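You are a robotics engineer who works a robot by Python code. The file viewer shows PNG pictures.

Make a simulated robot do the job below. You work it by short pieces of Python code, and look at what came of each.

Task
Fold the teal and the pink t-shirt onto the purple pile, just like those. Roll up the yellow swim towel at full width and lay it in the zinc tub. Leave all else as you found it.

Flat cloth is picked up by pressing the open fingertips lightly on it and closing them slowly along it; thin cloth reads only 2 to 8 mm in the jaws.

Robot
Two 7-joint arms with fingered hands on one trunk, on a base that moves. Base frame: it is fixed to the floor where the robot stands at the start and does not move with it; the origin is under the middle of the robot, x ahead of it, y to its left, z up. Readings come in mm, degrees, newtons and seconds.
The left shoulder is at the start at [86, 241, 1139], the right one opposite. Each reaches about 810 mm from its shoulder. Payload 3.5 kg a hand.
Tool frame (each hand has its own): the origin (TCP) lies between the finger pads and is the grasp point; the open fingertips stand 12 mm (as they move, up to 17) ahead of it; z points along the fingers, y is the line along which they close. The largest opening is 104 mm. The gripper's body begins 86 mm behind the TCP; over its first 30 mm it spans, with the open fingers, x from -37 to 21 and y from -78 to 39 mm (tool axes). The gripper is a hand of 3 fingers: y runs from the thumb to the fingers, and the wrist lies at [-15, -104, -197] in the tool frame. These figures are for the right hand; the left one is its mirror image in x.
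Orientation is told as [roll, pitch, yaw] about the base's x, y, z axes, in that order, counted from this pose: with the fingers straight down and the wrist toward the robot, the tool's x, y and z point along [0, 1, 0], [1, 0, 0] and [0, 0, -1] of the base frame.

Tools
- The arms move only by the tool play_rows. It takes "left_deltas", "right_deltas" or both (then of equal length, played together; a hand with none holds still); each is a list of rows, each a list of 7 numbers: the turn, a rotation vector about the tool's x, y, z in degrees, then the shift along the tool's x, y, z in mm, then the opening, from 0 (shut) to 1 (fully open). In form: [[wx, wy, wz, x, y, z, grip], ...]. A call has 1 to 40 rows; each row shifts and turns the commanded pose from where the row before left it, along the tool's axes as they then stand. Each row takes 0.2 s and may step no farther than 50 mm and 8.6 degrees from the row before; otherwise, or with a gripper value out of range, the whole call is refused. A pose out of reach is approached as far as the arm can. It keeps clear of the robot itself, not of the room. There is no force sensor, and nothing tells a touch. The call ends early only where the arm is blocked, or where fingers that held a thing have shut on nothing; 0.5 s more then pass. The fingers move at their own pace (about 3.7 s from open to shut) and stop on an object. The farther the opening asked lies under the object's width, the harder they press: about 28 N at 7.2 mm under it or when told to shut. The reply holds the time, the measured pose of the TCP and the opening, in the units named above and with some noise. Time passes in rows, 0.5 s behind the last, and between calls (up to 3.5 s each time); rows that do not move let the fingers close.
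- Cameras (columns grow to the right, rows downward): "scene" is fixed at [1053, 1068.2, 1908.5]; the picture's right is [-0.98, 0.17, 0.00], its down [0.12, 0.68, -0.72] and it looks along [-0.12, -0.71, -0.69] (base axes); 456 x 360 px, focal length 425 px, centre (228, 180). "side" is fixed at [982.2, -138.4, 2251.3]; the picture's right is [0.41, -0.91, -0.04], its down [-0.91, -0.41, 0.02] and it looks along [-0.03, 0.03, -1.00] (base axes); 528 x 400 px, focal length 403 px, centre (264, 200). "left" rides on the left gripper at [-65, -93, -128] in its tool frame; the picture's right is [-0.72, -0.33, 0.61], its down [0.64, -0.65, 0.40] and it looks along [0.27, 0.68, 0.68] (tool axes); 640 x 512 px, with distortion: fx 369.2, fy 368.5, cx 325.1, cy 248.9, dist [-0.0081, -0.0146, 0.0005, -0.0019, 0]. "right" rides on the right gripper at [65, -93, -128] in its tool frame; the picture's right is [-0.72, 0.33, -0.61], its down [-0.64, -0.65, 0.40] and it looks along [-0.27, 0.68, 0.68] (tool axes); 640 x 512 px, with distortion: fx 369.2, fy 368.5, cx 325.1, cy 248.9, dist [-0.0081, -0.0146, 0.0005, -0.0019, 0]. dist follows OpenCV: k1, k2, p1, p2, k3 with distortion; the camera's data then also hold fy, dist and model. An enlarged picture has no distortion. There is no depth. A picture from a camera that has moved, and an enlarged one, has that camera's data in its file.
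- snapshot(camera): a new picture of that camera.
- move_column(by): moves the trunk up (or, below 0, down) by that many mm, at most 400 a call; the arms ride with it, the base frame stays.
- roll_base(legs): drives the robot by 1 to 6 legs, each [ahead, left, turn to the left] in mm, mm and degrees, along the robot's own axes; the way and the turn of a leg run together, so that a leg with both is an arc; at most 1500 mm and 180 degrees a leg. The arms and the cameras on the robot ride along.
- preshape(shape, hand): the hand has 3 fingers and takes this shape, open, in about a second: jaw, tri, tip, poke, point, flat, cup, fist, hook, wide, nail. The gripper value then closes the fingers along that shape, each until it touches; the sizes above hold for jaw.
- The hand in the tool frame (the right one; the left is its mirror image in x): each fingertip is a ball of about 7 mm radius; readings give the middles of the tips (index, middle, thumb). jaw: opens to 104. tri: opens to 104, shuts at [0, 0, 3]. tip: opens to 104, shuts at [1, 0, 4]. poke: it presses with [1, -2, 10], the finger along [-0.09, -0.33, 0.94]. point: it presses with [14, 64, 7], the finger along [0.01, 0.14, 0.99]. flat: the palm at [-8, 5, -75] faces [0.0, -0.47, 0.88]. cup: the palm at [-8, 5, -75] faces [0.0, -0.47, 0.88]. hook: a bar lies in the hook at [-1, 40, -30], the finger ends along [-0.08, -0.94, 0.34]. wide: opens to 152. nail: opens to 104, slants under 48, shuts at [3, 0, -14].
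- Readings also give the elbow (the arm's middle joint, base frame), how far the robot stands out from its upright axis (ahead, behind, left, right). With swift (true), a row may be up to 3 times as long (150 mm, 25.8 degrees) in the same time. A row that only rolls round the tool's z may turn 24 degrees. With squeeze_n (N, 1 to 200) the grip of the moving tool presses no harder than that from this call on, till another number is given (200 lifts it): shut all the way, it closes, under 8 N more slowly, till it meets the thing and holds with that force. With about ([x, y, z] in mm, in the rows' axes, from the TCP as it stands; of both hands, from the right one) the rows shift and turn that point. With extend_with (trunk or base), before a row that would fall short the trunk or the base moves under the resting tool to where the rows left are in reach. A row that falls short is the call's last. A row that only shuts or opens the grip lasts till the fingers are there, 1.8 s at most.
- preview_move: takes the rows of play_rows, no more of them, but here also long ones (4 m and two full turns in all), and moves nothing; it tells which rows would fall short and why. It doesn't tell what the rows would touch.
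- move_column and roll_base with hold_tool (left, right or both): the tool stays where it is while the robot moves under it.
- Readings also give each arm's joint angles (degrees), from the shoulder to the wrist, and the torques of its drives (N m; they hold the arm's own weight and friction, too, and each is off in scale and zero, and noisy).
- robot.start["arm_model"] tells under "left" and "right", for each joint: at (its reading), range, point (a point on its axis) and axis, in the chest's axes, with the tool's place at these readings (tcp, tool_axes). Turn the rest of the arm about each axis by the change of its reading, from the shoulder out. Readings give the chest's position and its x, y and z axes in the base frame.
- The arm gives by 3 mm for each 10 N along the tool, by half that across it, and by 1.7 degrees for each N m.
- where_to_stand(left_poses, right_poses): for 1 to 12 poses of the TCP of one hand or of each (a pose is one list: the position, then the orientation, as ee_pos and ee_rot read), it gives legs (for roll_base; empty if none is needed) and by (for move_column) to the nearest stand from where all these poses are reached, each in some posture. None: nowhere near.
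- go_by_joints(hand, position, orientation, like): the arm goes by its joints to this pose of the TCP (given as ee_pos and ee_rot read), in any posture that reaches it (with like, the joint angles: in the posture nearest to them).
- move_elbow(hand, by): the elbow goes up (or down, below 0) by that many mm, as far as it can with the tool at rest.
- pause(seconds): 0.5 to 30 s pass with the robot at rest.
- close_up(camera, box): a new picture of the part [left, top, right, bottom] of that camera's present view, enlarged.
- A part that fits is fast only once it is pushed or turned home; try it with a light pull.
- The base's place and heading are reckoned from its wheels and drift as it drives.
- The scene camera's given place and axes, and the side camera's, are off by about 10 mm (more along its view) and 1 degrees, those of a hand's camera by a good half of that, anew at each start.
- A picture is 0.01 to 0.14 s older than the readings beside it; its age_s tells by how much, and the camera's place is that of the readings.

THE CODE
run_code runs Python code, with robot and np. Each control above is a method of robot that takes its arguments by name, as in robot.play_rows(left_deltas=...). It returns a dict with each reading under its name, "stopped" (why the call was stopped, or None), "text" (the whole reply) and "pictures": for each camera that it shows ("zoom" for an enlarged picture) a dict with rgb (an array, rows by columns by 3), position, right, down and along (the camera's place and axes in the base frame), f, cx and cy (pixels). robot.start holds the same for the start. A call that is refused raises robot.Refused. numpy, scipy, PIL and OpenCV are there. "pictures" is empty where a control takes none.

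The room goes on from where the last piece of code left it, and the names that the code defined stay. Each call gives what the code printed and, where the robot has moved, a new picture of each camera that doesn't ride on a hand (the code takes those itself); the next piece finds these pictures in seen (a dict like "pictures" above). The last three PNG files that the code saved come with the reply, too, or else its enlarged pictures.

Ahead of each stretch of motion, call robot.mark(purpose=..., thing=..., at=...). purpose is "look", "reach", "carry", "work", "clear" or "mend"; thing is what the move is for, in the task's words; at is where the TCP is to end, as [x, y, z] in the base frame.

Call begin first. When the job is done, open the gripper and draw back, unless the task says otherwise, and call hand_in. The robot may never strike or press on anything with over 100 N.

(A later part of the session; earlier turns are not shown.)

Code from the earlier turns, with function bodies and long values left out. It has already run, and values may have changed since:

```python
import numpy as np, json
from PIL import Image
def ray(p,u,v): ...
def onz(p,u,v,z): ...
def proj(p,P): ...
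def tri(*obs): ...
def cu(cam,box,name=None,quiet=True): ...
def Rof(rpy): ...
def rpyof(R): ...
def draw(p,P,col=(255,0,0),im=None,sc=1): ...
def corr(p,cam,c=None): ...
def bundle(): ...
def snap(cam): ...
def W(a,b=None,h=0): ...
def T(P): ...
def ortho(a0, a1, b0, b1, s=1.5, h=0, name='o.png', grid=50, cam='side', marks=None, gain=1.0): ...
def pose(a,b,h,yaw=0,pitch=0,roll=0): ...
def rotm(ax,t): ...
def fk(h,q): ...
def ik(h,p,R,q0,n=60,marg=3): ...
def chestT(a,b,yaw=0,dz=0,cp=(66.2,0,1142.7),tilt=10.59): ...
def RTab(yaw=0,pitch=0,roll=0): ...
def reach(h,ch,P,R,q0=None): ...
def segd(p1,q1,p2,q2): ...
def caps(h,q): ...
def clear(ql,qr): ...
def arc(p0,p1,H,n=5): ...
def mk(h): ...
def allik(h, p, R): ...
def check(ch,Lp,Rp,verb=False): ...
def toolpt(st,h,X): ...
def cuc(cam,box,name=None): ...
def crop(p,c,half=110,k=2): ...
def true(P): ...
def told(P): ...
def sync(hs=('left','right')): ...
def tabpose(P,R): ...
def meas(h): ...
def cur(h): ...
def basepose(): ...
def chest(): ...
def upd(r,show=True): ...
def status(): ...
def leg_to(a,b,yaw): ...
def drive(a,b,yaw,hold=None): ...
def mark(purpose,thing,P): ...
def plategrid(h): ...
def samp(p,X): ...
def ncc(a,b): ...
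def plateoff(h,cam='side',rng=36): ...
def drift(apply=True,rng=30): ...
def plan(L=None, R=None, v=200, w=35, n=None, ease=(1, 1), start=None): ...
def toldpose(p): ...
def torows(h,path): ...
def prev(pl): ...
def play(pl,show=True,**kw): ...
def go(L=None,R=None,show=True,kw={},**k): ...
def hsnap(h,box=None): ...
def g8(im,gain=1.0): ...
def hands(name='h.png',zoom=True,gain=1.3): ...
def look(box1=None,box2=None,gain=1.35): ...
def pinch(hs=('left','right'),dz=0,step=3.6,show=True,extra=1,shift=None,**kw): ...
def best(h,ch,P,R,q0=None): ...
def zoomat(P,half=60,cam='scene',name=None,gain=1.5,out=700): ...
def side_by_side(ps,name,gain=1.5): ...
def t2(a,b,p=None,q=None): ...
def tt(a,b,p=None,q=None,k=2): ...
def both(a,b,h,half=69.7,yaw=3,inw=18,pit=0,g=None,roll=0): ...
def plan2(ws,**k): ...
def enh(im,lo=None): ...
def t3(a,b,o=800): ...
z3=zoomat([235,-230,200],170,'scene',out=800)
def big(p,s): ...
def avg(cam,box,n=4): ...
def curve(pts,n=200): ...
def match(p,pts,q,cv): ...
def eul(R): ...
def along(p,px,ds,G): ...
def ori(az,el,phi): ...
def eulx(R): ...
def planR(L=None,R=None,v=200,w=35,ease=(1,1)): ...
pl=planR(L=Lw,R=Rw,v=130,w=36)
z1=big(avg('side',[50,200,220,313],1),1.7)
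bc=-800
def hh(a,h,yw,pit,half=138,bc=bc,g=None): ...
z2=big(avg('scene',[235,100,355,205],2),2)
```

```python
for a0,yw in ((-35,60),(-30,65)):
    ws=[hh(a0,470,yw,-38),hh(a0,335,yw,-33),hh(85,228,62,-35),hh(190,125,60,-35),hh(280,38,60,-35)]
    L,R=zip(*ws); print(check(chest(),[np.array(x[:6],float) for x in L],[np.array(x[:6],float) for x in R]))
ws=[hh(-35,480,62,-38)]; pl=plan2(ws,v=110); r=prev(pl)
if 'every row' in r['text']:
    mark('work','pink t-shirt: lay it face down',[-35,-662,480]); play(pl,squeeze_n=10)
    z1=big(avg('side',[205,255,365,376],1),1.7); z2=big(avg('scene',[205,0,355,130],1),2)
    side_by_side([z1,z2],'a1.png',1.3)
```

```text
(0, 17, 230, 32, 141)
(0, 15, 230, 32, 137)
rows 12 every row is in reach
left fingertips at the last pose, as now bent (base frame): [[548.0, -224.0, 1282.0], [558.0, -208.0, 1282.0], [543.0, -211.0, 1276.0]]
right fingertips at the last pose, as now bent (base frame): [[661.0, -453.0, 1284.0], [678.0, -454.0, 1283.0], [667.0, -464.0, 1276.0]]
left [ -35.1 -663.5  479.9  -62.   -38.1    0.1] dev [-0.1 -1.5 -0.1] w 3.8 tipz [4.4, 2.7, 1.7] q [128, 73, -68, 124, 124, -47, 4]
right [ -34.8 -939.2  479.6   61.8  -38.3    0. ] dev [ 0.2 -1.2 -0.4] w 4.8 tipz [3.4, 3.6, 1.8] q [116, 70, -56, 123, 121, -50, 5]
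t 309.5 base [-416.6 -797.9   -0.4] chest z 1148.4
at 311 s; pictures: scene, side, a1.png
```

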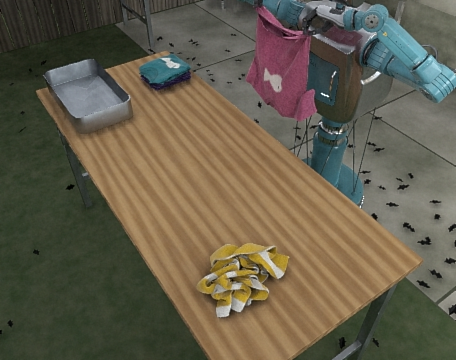

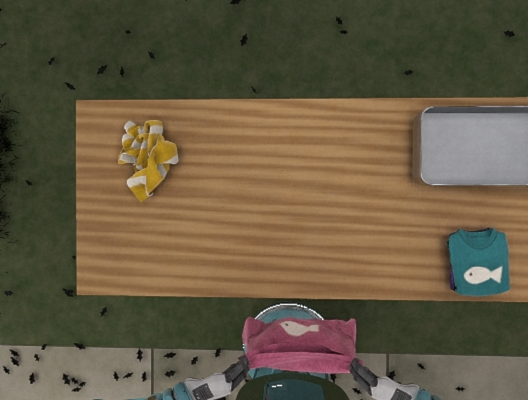

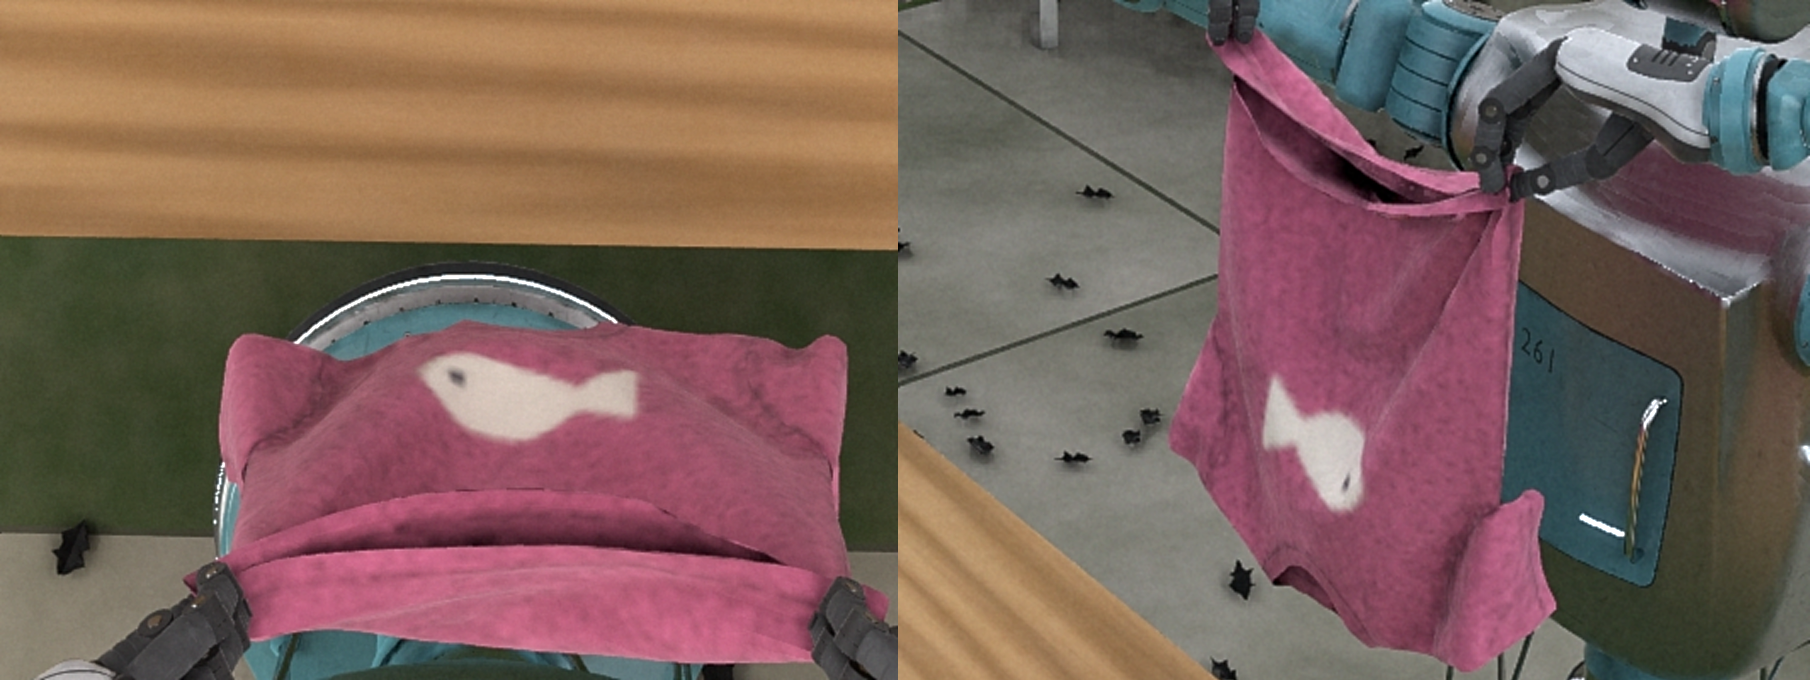

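```python
ws=[hh(-22,345,63,-33),hh(85,228,62,-35),hh(190,125,60,-35),hh(282,36,60,-35)]
pl=plan2(ws,v=170); r=prev(pl)
if 'every row' in r['text']:
    mark('work','pink t-shirt: lay it face down',[282,-662,36]); play(pl,squeeze_n=10)
    ps=look([185,185,385,336],[130,50,340,215])
```

```text
rows 19 every row is in reach
left fingertips at the last pose, as now bent (base frame): [[834.0, -84.0, 838.0], [842.0, -68.0, 838.0], [828.0, -72.0, 832.0]]
right fingertips at the last pose, as now bent (base frame): [[946.0, -312.0, 840.0], [963.0, -314.0, 839.0], [951.0, -324.0, 833.0]]
left [ 282.3 -663.6   35.8  -60.   -34.8    0. ] dev [ 0.3 -1.6 -0.2] w 3.8 tipz [4.4, 2.7, 1.7] q [71, 23, -63, 35, 140, -49, -92]
right [ 282.2 -937.6   36.6   60.   -35.2    0.2] dev [0.2 0.4 0.6] w 4.8 tipz [3.4, 3.6, 1.8] q [72, 19, -56, 29, 134, -53, -93]
t 317.2 base [-416.6 -797.9   -0.4] chest z 1147.1
at 317 s; pictures: scene, side, a1.png, a2.png
```

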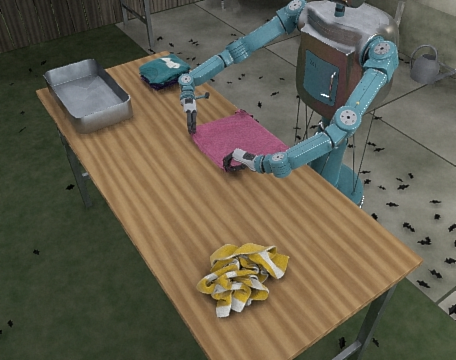

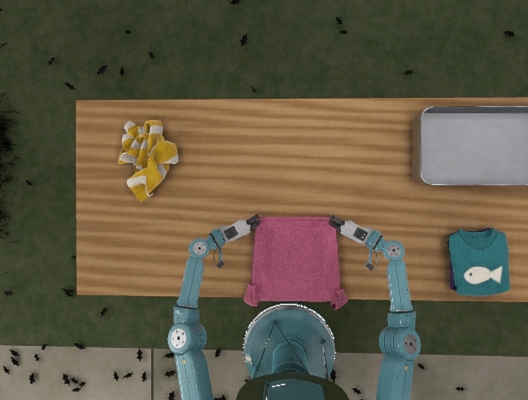

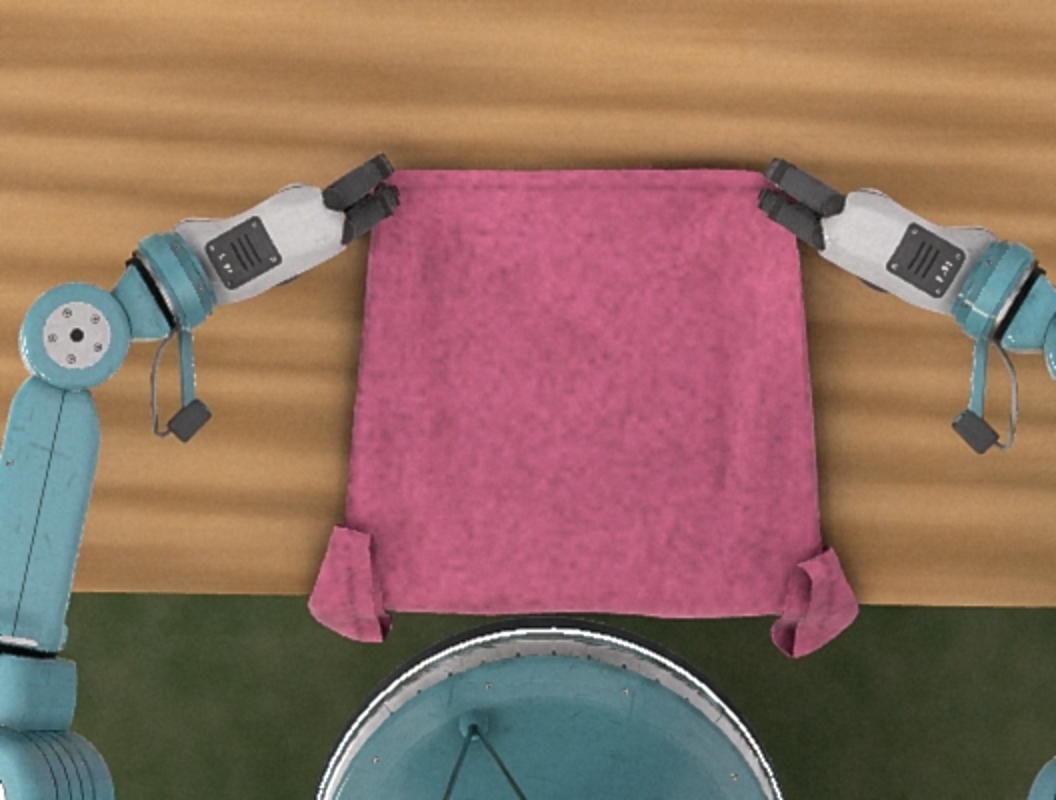

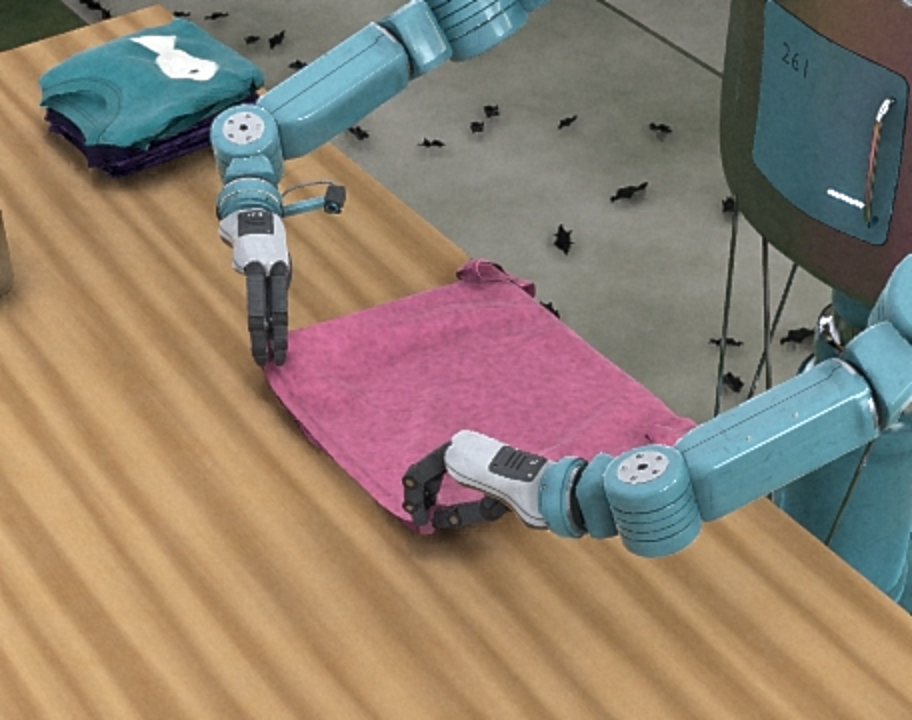

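```python
mark('work','pink t-shirt: lay it face down',[440,-662,36])
drive(-258,bc+2,-0.3); drift(rng=30)
raw=ortho(-30,520,-1100,-500,s=1.7,h=3,name='o.png',gain=1.3)
ps=look(None,[130,70,310,212])
```

```text
left [ 442.4 -661.9   35.5  -59.9  -34.7    0. ] dev [0. 0. 0.] w 3.8 tipz [4.4, 2.7, 1.7] q [71, 23, -63, 35, 140, -49, -92]
right [ 442.9 -937.    35.7   60.   -35.2    0.2] dev [0. 0. 0.] w 4.8 tipz [3.4, 3.6, 1.8] q [72, 19, -56, 28, 134, -54, -93]
t 319.0 base [-257.2 -797.9   -0.5] chest z 1147.0
left offset (a,b) [-2.4 -1.5] ncc 0.84
right offset (a,b) [-2.9  0.4] ncc 0.95
turn -0.05 base [-259.9 -797.8   -0.5]
at 319 s; pictures: scene, side, o.png, a2.png
```

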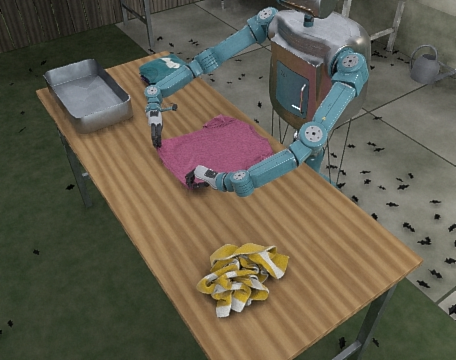

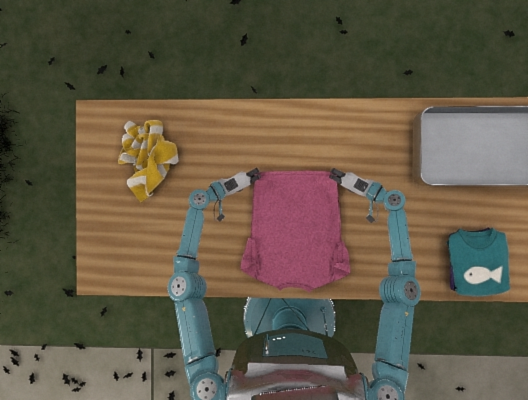

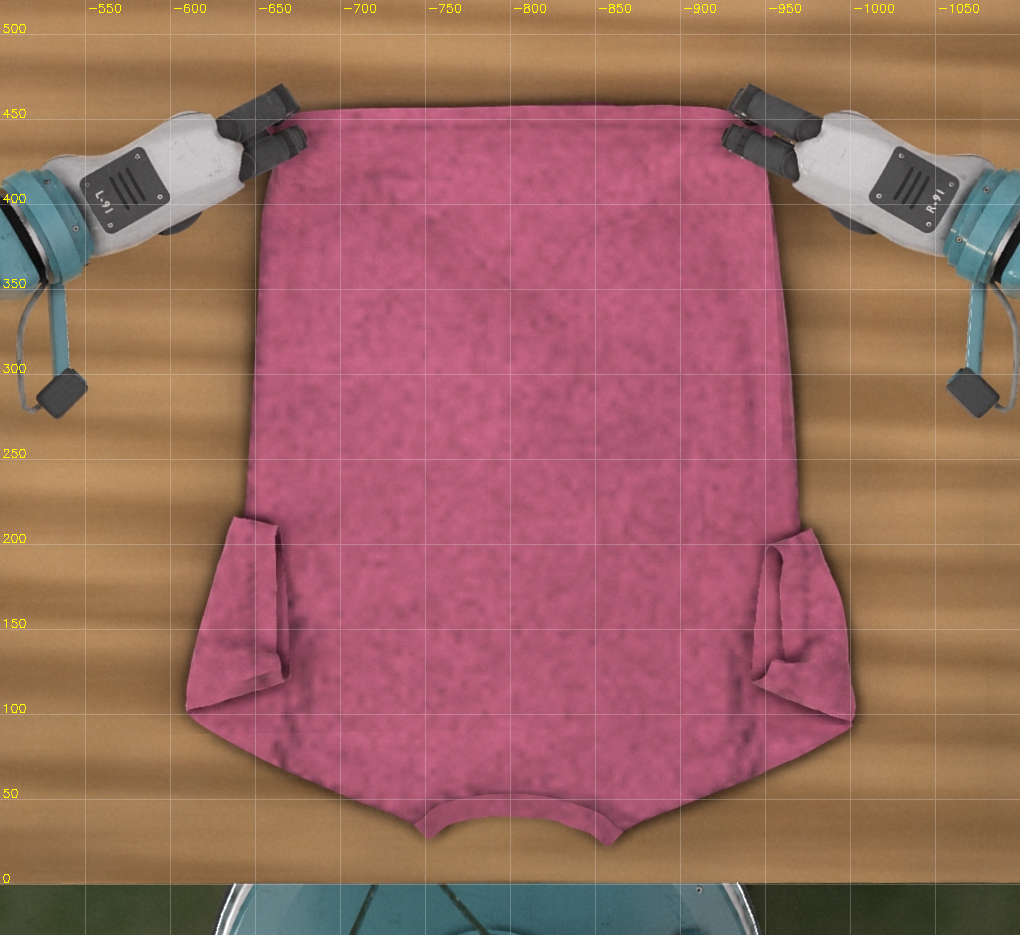

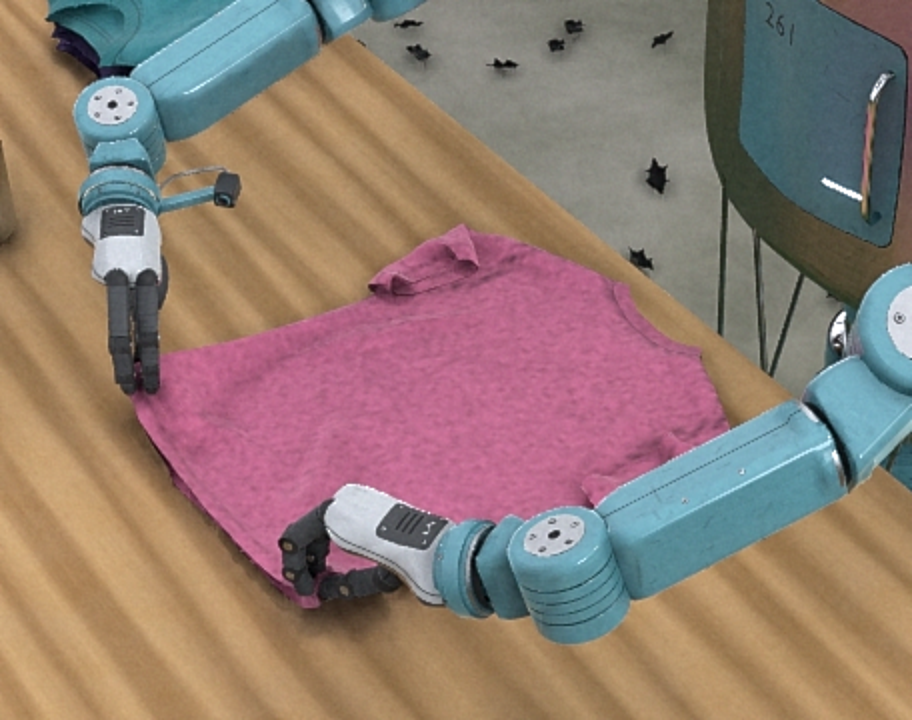

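```python
ch=chest()
Lp=[[440,-662,36,-60,-35,0],[440,-680,46,-56,-28,0],[440,-715,55,-52,-20,0],[440,-750,42,-48,-14,0],[440,-764,22,-45,-10,0]]
Rp=[[160,-664,25,85,0,0],[160,-668,105,88,0,0],[160,-722,122,95,-10,0],[160,-810,88,102,-25,0],[160,-850,32,108,-35,0]]
print(check(ch,[np.array(x,float) for x in Lp],[np.array(x,float) for x in Rp],True))
z1=zoomat([160,-655,15],80,'side',out=700); z2=zoomat([160,-655,15],80,'scene',out=700); z3=zoomat([160,-655,15],80,'left',out=700)
Image.fromarray(np.hstack([enh(g8(p['rgb'],1.3)) for p in (z1,z2,z3)])).save('a1.png')
ps=hands('a2.png',zoom=False)
```

```text
[  73.   -7.   67.   35.   14.  -81. -100.] 16 0 [ 72.   5. -79.  89.  65. -60.  -6.] 28 0 clr 61
[ 61.  -6.  27.  49.  38. -75. -77.] 17 0 [ 73.   2. -67.  93.  68. -74.  -9.] 25 0 clr 32
[ 60.  -7.  11.  55.  35. -71. -59.] 16 0 [ 71.  16. -63. 102.  81. -67. -22.] 39 0 clr 67
[ 61.  -8.   1.  52.  30. -65. -47.] 15 0 [ 69.  38. -71. 101. 117. -52. -61.] 47 0 clr 137
[ 63.  -7.  -9.  47.  31. -60. -38.] 16 0 [ 68.  40. -82.  86. 143. -59. -96.] 21 0 clr 160
(0, 15, 32, 35, 101)
Traceback (most recent call last):
  File "code154", line 5, in <module>
    z1=zoomat([160,-655,15],80,'side',out=700); z2=zoomat([160,-655,15],80,'scene',out=700); z3=zoomat([160,-655,15],80,'left',out=700)
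                                                                                                ~~~~~~^^^^^^^^^^^^^^^^^^^^^^^^^^^^^^^^^
  File "code54", line 8, in zoomat
    hf=int(min(half*p['f']/d,p['rgb'].shape[0]//2)); q=crop(p,proj(p,P)[0],hf,out/(2*hf))
                                                       ~~~~^^^^^^^^^^^^^^^^^^^^^^^^^^^^^^
  File "code17", line 8, in crop
    q=dict(p); q['rgb']=cv2.resize(p['rgb'][y0:y0+2*half,x0:x0+2*half].astype(np.uint8),None,fx=k,fy=k,interpolation=cv2.INTER_CUBIC); q['f']=p['f']*k;q['cx']=(p['cx']-x0)*k;q['cy']=(p['cy']-y0)*k
                        ~~~~~~~~~~^^^^^^^^^^^^^^^^^^^^^^^^^^^^^^^^^^^^^^^^^^^^^^^^^^^^^^^^^^^^^^^^^^^^^^^^^^^^^^^^^^^^^^^^^^^^^^^^^^^
cv2.error: OpenCV(4.12.0) /io/opencv/modules/imgproc/src/resize.cpp:4208: error: (-215:Assertion failed) !ssize.empty() in function 'resize'
at 319 s; pictures: 780_zoom.png, 781_zoom.png, 783_zoom.png
```

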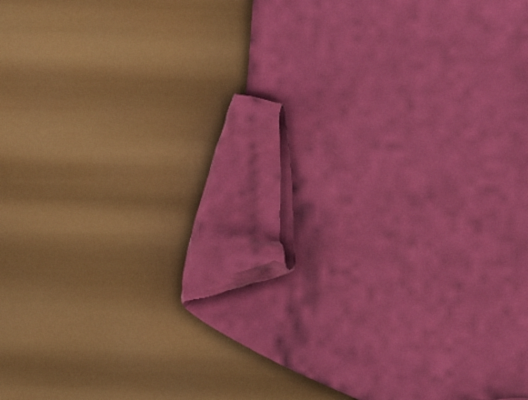

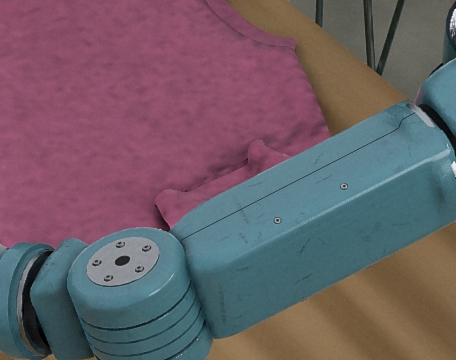

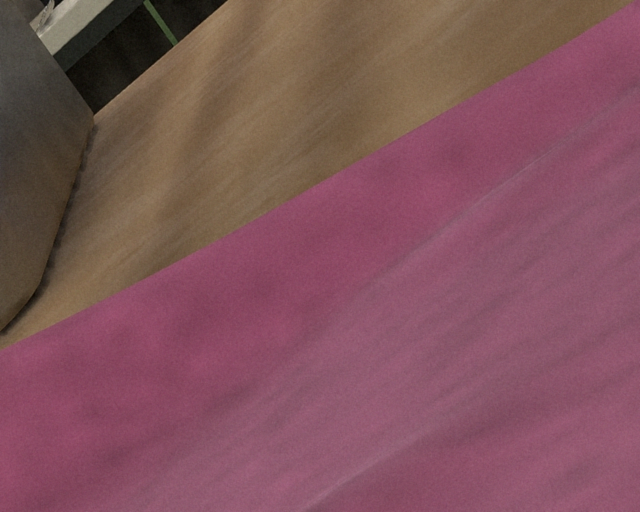

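```python
c=cur('right'); print(c)
Rw=[[c[0],c[1]-3,24,60,-35,0,0],[c[0],c[1]-3,24,60,-35,0,.18],[c[0]-14,c[1]-32,52,60,-33,0,.26],[300,-870,95,70,-20,0,.3],[160,-715,75,85,-15,0,.3]]
pl=plan(R=Rw,v=200,w=35); r=prev(pl)
if 'every row' in r['text']:
    mark('reach','pink t-shirt left cuff',[160,-715,75]); play(pl,squeeze_n=10)
    r1=big(avg('right',[130,170,450,426],2),1.5); z1=zoomat([160,-665,15],85,'side',out=768)
    Image.fromarray(np.hstack([enh(g8(r1['rgb'],1.3)),enh(g8(z1['rgb'],1.3))])).save('a1.png'); print(r1['rgb'].shape)
    raw=ortho(-30,520,-1100,-500,s=1.5,h=3,name='o.png',gain=1.3)
```

```text
[ 440.1 -937.6   35.7   60.   -35.2    0.2]
rows 17 every row is in reach
right fingertips at the last pose, as now bent (base frame): [[737.0, -168.0, 876.0], [753.0, -163.0, 876.0], [747.0, -178.0, 874.0]]
left [ 440.  -662.6   36.   -59.9  -34.8    0. ] dev [ 0.2 -0.1  0.5] w 3.8 tipz [4.4, 2.7, 1.7] q [71, 23, -63, 35, 140, -49, -92]
right [ 159.6 -715.8   76.    84.9  -15.1    0.1] dev [-0.4 -0.8  1. ] w 29.0 tipz [3.2, 3.8, 2.9] q [88, 24, -95, 106, 79, -32, -4]
t 324.1 base [-259.3 -797.8   -0.5] chest z 1147.2
(768, 960, 3)
at 324 s; pictures: scene, side, a1.png, o.png
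```

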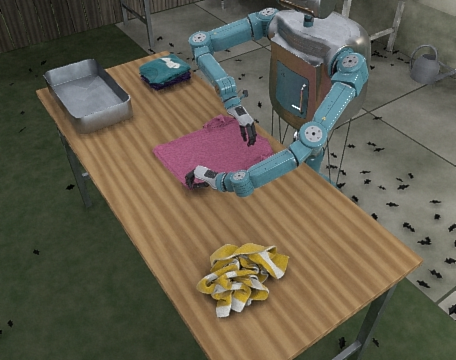

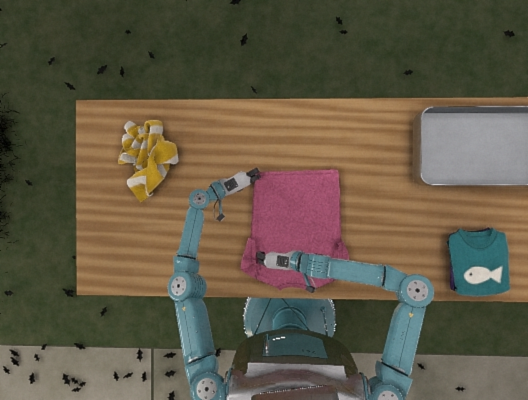

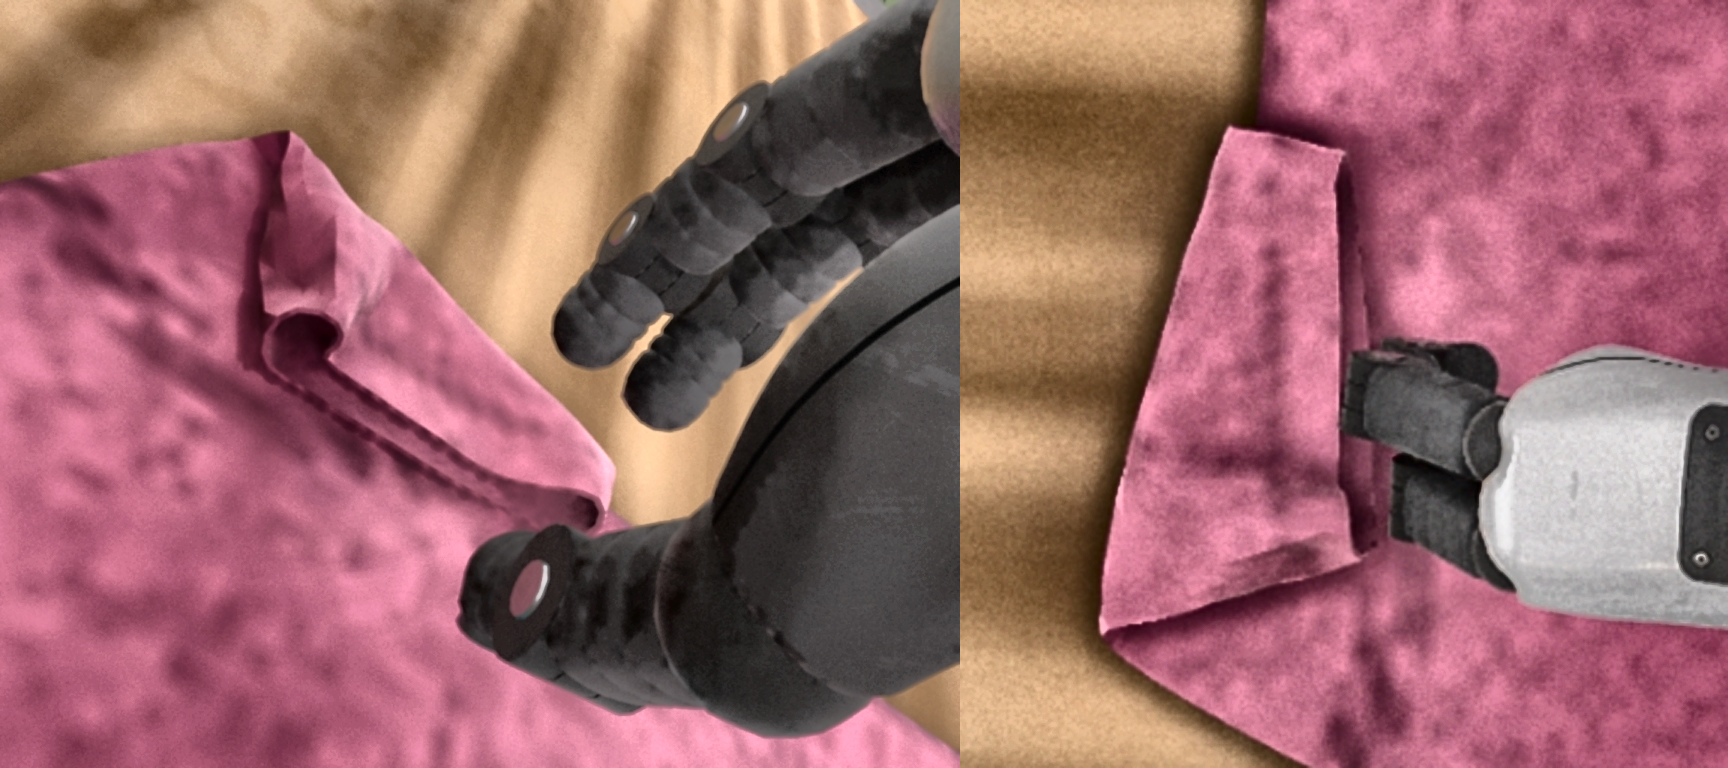

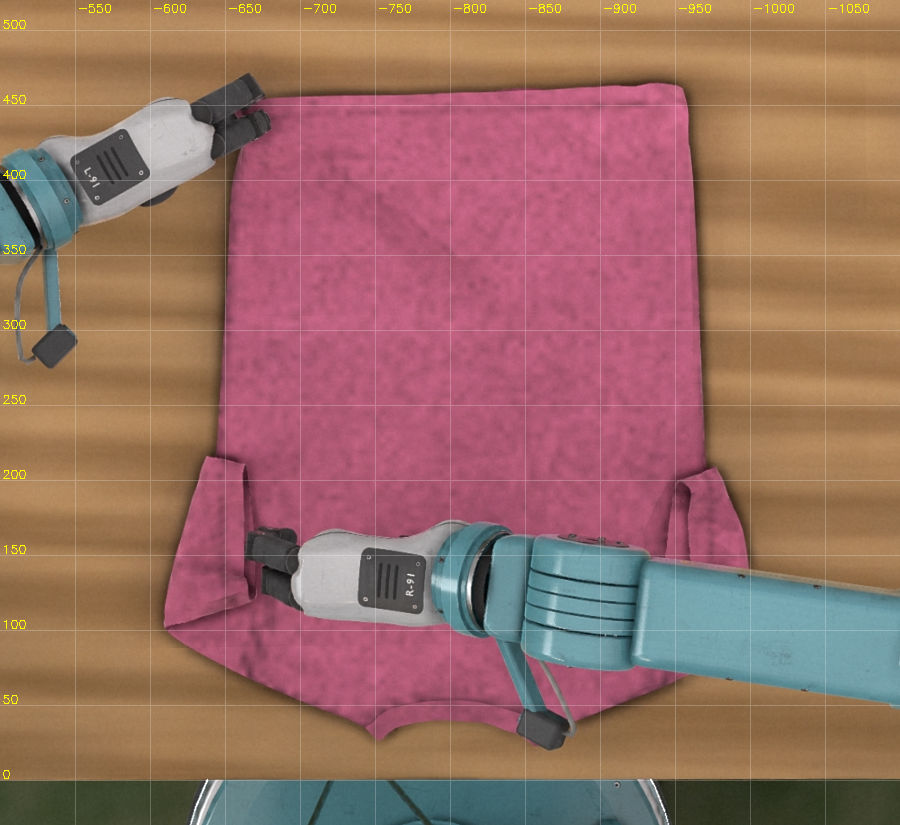

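```python
for a,b in (((290,132),(142,628)),((598,497),(382,152)),((330,358),(378,480)),((300,311),(395,550)),((615,468),(268,128)),((265,362),(418,542))):
    X,r_=tri((r1,*a),(z1,*b)); print(a,T(X).round(1),r_)
print('upper'); match(r1,[(360,385),(400,412),(450,455),(500,480)],z1,[(378,480),(380,400),(379,300),(376,200),(382,152)])
print('lower'); match(r1,[(300,390),(350,420),(400,448),(460,485)],z1,[(418,542),(415,460),(408,340),(400,250),(392,190)])
```

```text
(290, 132) [ 105.8 -611.2   14. ] [0.6, 0.6]
(598, 497) [ 210.  -662.2   18.9] [2.8, 2.8]
(330, 358) [ 138.3 -663.1   10.6] [0.1, 0.1]
(300, 311) [ 125.1 -667.8   21.2] [0.4, 0.4]
(615, 468) [ 217.3 -639.    12.1] [1.2, 1.2]
(265, 362) [ 125.6 -672.5    9.4] [1.2, 1.2]
upper
(360, 385) [379. 437.] [ 148. -663.    9.] 0.0
(400, 412) [380. 389.] [ 158. -663.    9.] 0.0
(450, 455) [379. 315.] [ 174. -663.    6.] 0.0
(500, 480) [378. 257.] [ 187. -663.    8.] 0.0
lower
(300, 390) [416. 485.] [ 137. -671.    6.] 0.0
(350, 420) [413. 429.] [ 149. -671.    6.] 0.0
(400, 448) [410. 372.] [ 162. -670.    7.] 0.2
(460, 485) [404. 294.] [ 179. -668.    6.] 0.0
at 324 s; pictures: none, as the robot has not moved
```

```python
pl=plan(R=[[128,-665,50,38,-3,0,.3],[124,-658,16.5,30,0,0,.3]],v=120,w=35); r=prev(pl)
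if 'every row' in r['text']:
    mark('reach','pink t-shirt left cuff',[124,-658,16.5]); play(pl,squeeze_n=10)
    r1=big(avg('right',[200,220,440,412],1),1.4); Image.fromarray(enh(g8(r1['rgb'],1.3))).save('a1.png')
```

```text
rows 11 every row is in reach
right fingertips at the last pose, as now bent (base frame): [[696.0, -116.0, 814.0], [710.0, -125.0, 814.0], [675.0, -157.0, 815.0]]
left [ 440.1 -662.5   36.1  -59.9  -34.8    0. ] dev [0.2 0.  0.6] w 3.8 tipz [4.4, 2.7, 1.7] q [71, 24, -63, 36, 140, -49, -92]
right [ 123.6 -659.2   17.8   30.1    0.1    0.2] dev [-0.4 -1.2  1.3] w 29.0 tipz [3.2, 3.8, 2.9] q [72, -2, -92, 104, 27, -86, 74]
t 326.8 base [-259.3 -797.8   -0.5] chest z 1146.7
at 327 s; pictures: scene, side, a1.png
```

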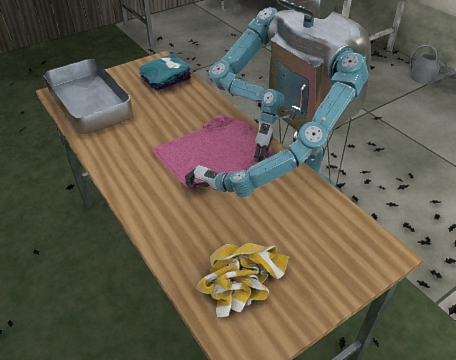

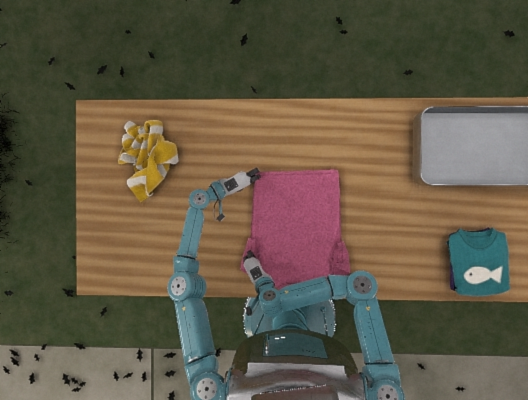

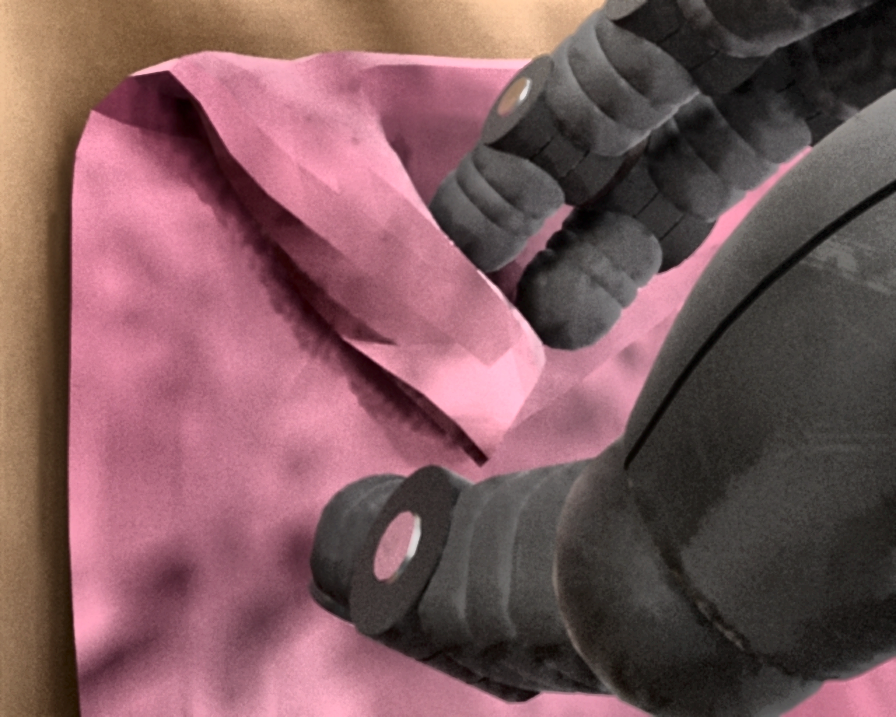

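```python
pinch(('right',),shift={'right':[0,4,-.5]},extra=1,squeeze_n=10)
r1=big(avg('right',[200,220,440,412],1),1.4); Image.fromarray(enh(g8(r1['rgb'],1.3))).save('a1.png')
```

```text
left [ 440.1 -662.5   36.   -59.9  -34.8    0. ] dev [0.2 0.  0.5] w 3.8 tipz [4.4, 2.7, 1.7] q [71, 23, -63, 36, 140, -49, -92]
right [ 123.8 -655.4   16.7   30.2    0.1    0.2] dev [-0.2 -1.4  0.7] w 9.5 tipz [2.2, 3.5, 0.6] q [72, -3, -92, 103, 27, -85, 74]
t 329.6 base [-259.3 -797.8   -0.5] chest z 1146.7
at 330 s; pictures: scene, side, a1.png
```

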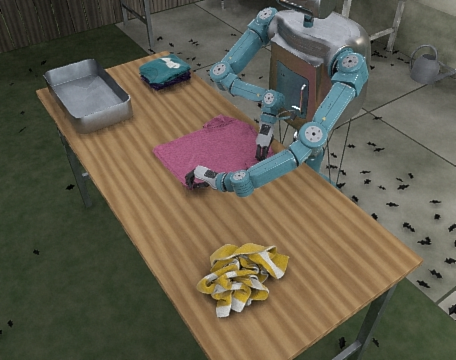

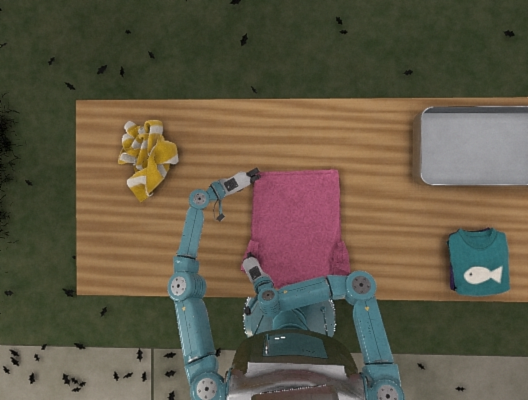

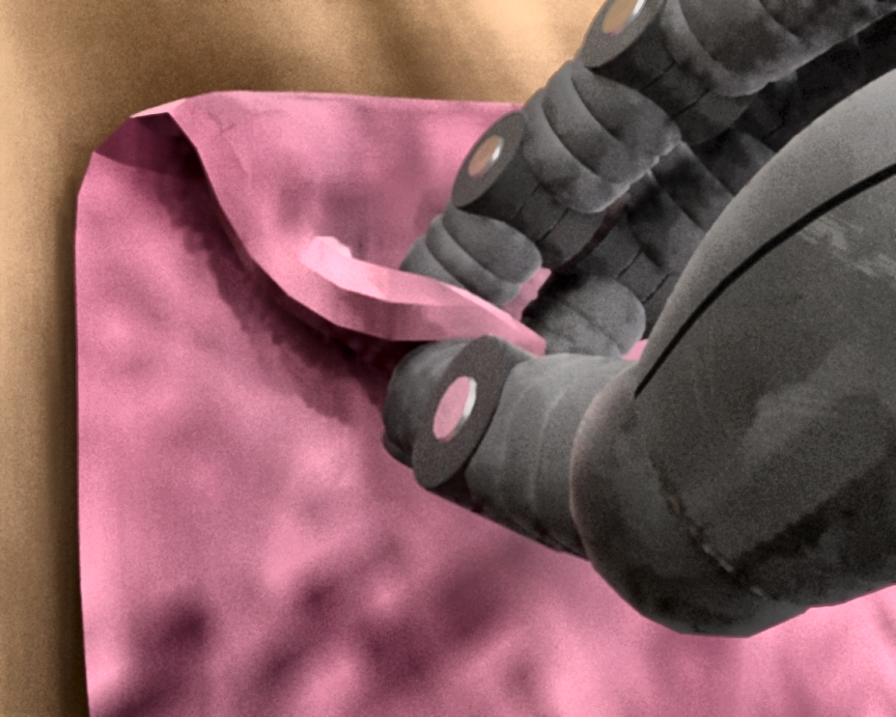

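```python
Lw=[[440,-676,48,-57,-29,0],[440,-705,54,-53,-22,0],[440,-733,45,-49,-15,0],[440,-750,29,-46,-11,0]]
Rw=[[130,-668,88,36,0,3],[136,-715,136,44,0,8],[138,-790,118,52,0,12],[138,-848,58,57,0,15]]
pl=plan(L=Lw,R=Rw,v=130,w=35); r=prev(pl)
if 'every row' in r['text']:
    mark('work','pink t-shirt: fold left side',[138,-848,58]); play(pl,squeeze_n=10)
    raw=ortho(-30,520,-1100,-500,s=1.7,h=8,name='o.png',gain=1.3)
    ps=look(None,[150,95,290,205])
```

```text
rows 14 every row is in reach
left fingertips at the last pose, as now bent (base frame): [[1018.0, -91.0, 828.0], [1023.0, -74.0, 829.0], [1008.0, -80.0, 827.0]]
right fingertips at the last pose, as now bent (base frame): [[779.0, -292.0, 858.0], [795.0, -294.0, 854.0], [782.0, -307.0, 859.0]]
left [ 439.8 -750.1   29.8  -46.1  -11.2   -0.2] dev [-0.2 -0.1  0.8] w 3.8 tipz [4.4, 2.7, 1.7] q [92, 15, -105, 50, 115, -25, -25]
right [ 138.2 -849.8   58.8   56.9   -0.    15.1] dev [ 0.2 -1.8  0.8] w 9.2 tipz [2.8, 2.3, 0.6] q [67, 43, -71, 121, 70, -58, 19]
t 333.0 base [-259.3 -797.8   -0.5] chest z 1146.8
at 333 s; pictures: scene, side, o.png, a2.png
```

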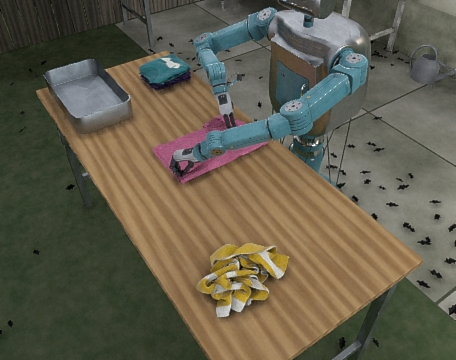

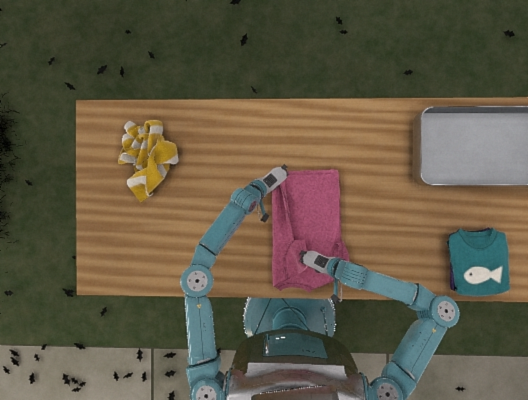

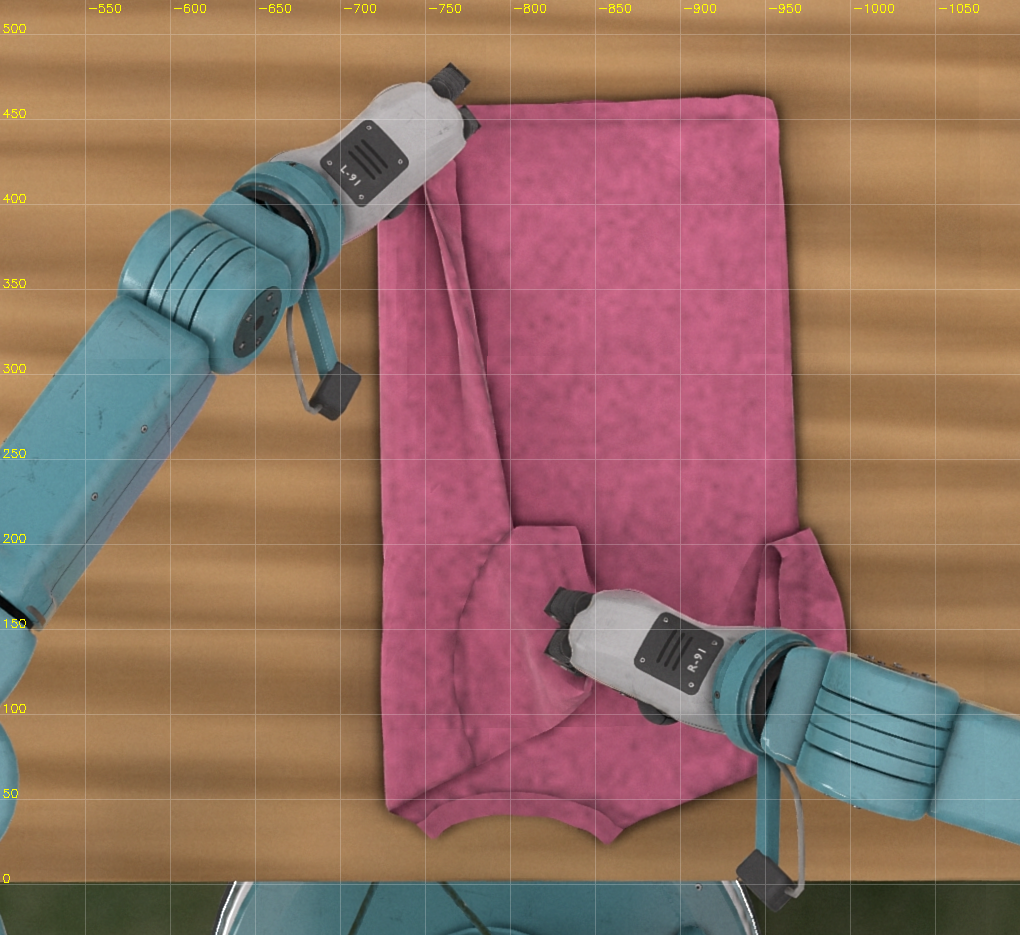

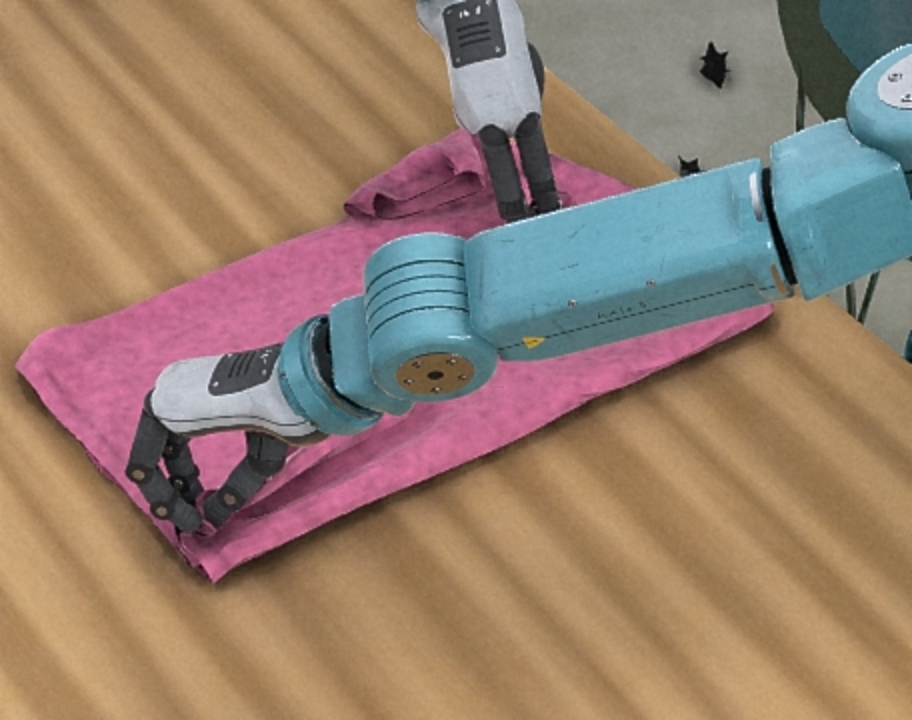

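```python
go(L=[[439,-751,20,-46,-8,0]],R=[[135,-850,24,57,0,15]],v=70,kw=dict(squeeze_n=10))
raw=ortho(-30,520,-1100,-500,s=1.7,h=8,name='o.png',gain=1.3)
ps=hands('a2.png',zoom=True)
```

```text
left [ 438.7 -751.7   20.5  -46.1   -8.2    0. ] dev [-0.3 -0.7  0.5] w 3.8 tipz [4.4, 2.7, 1.7] q [91, 12, -106, 46, 115, -28, -25]
right [ 135.  -851.3   24.8   56.9   -0.    15.1] dev [-0.  -1.3  0.8] w 9.2 tipz [2.8, 2.3, 0.6] q [63, 43, -73, 119, 67, -55, 17]
t 335.3 base [-259.3 -797.8   -0.5] chest z 1146.8
at 335 s; pictures: scene, side, o.png, a2.png
```

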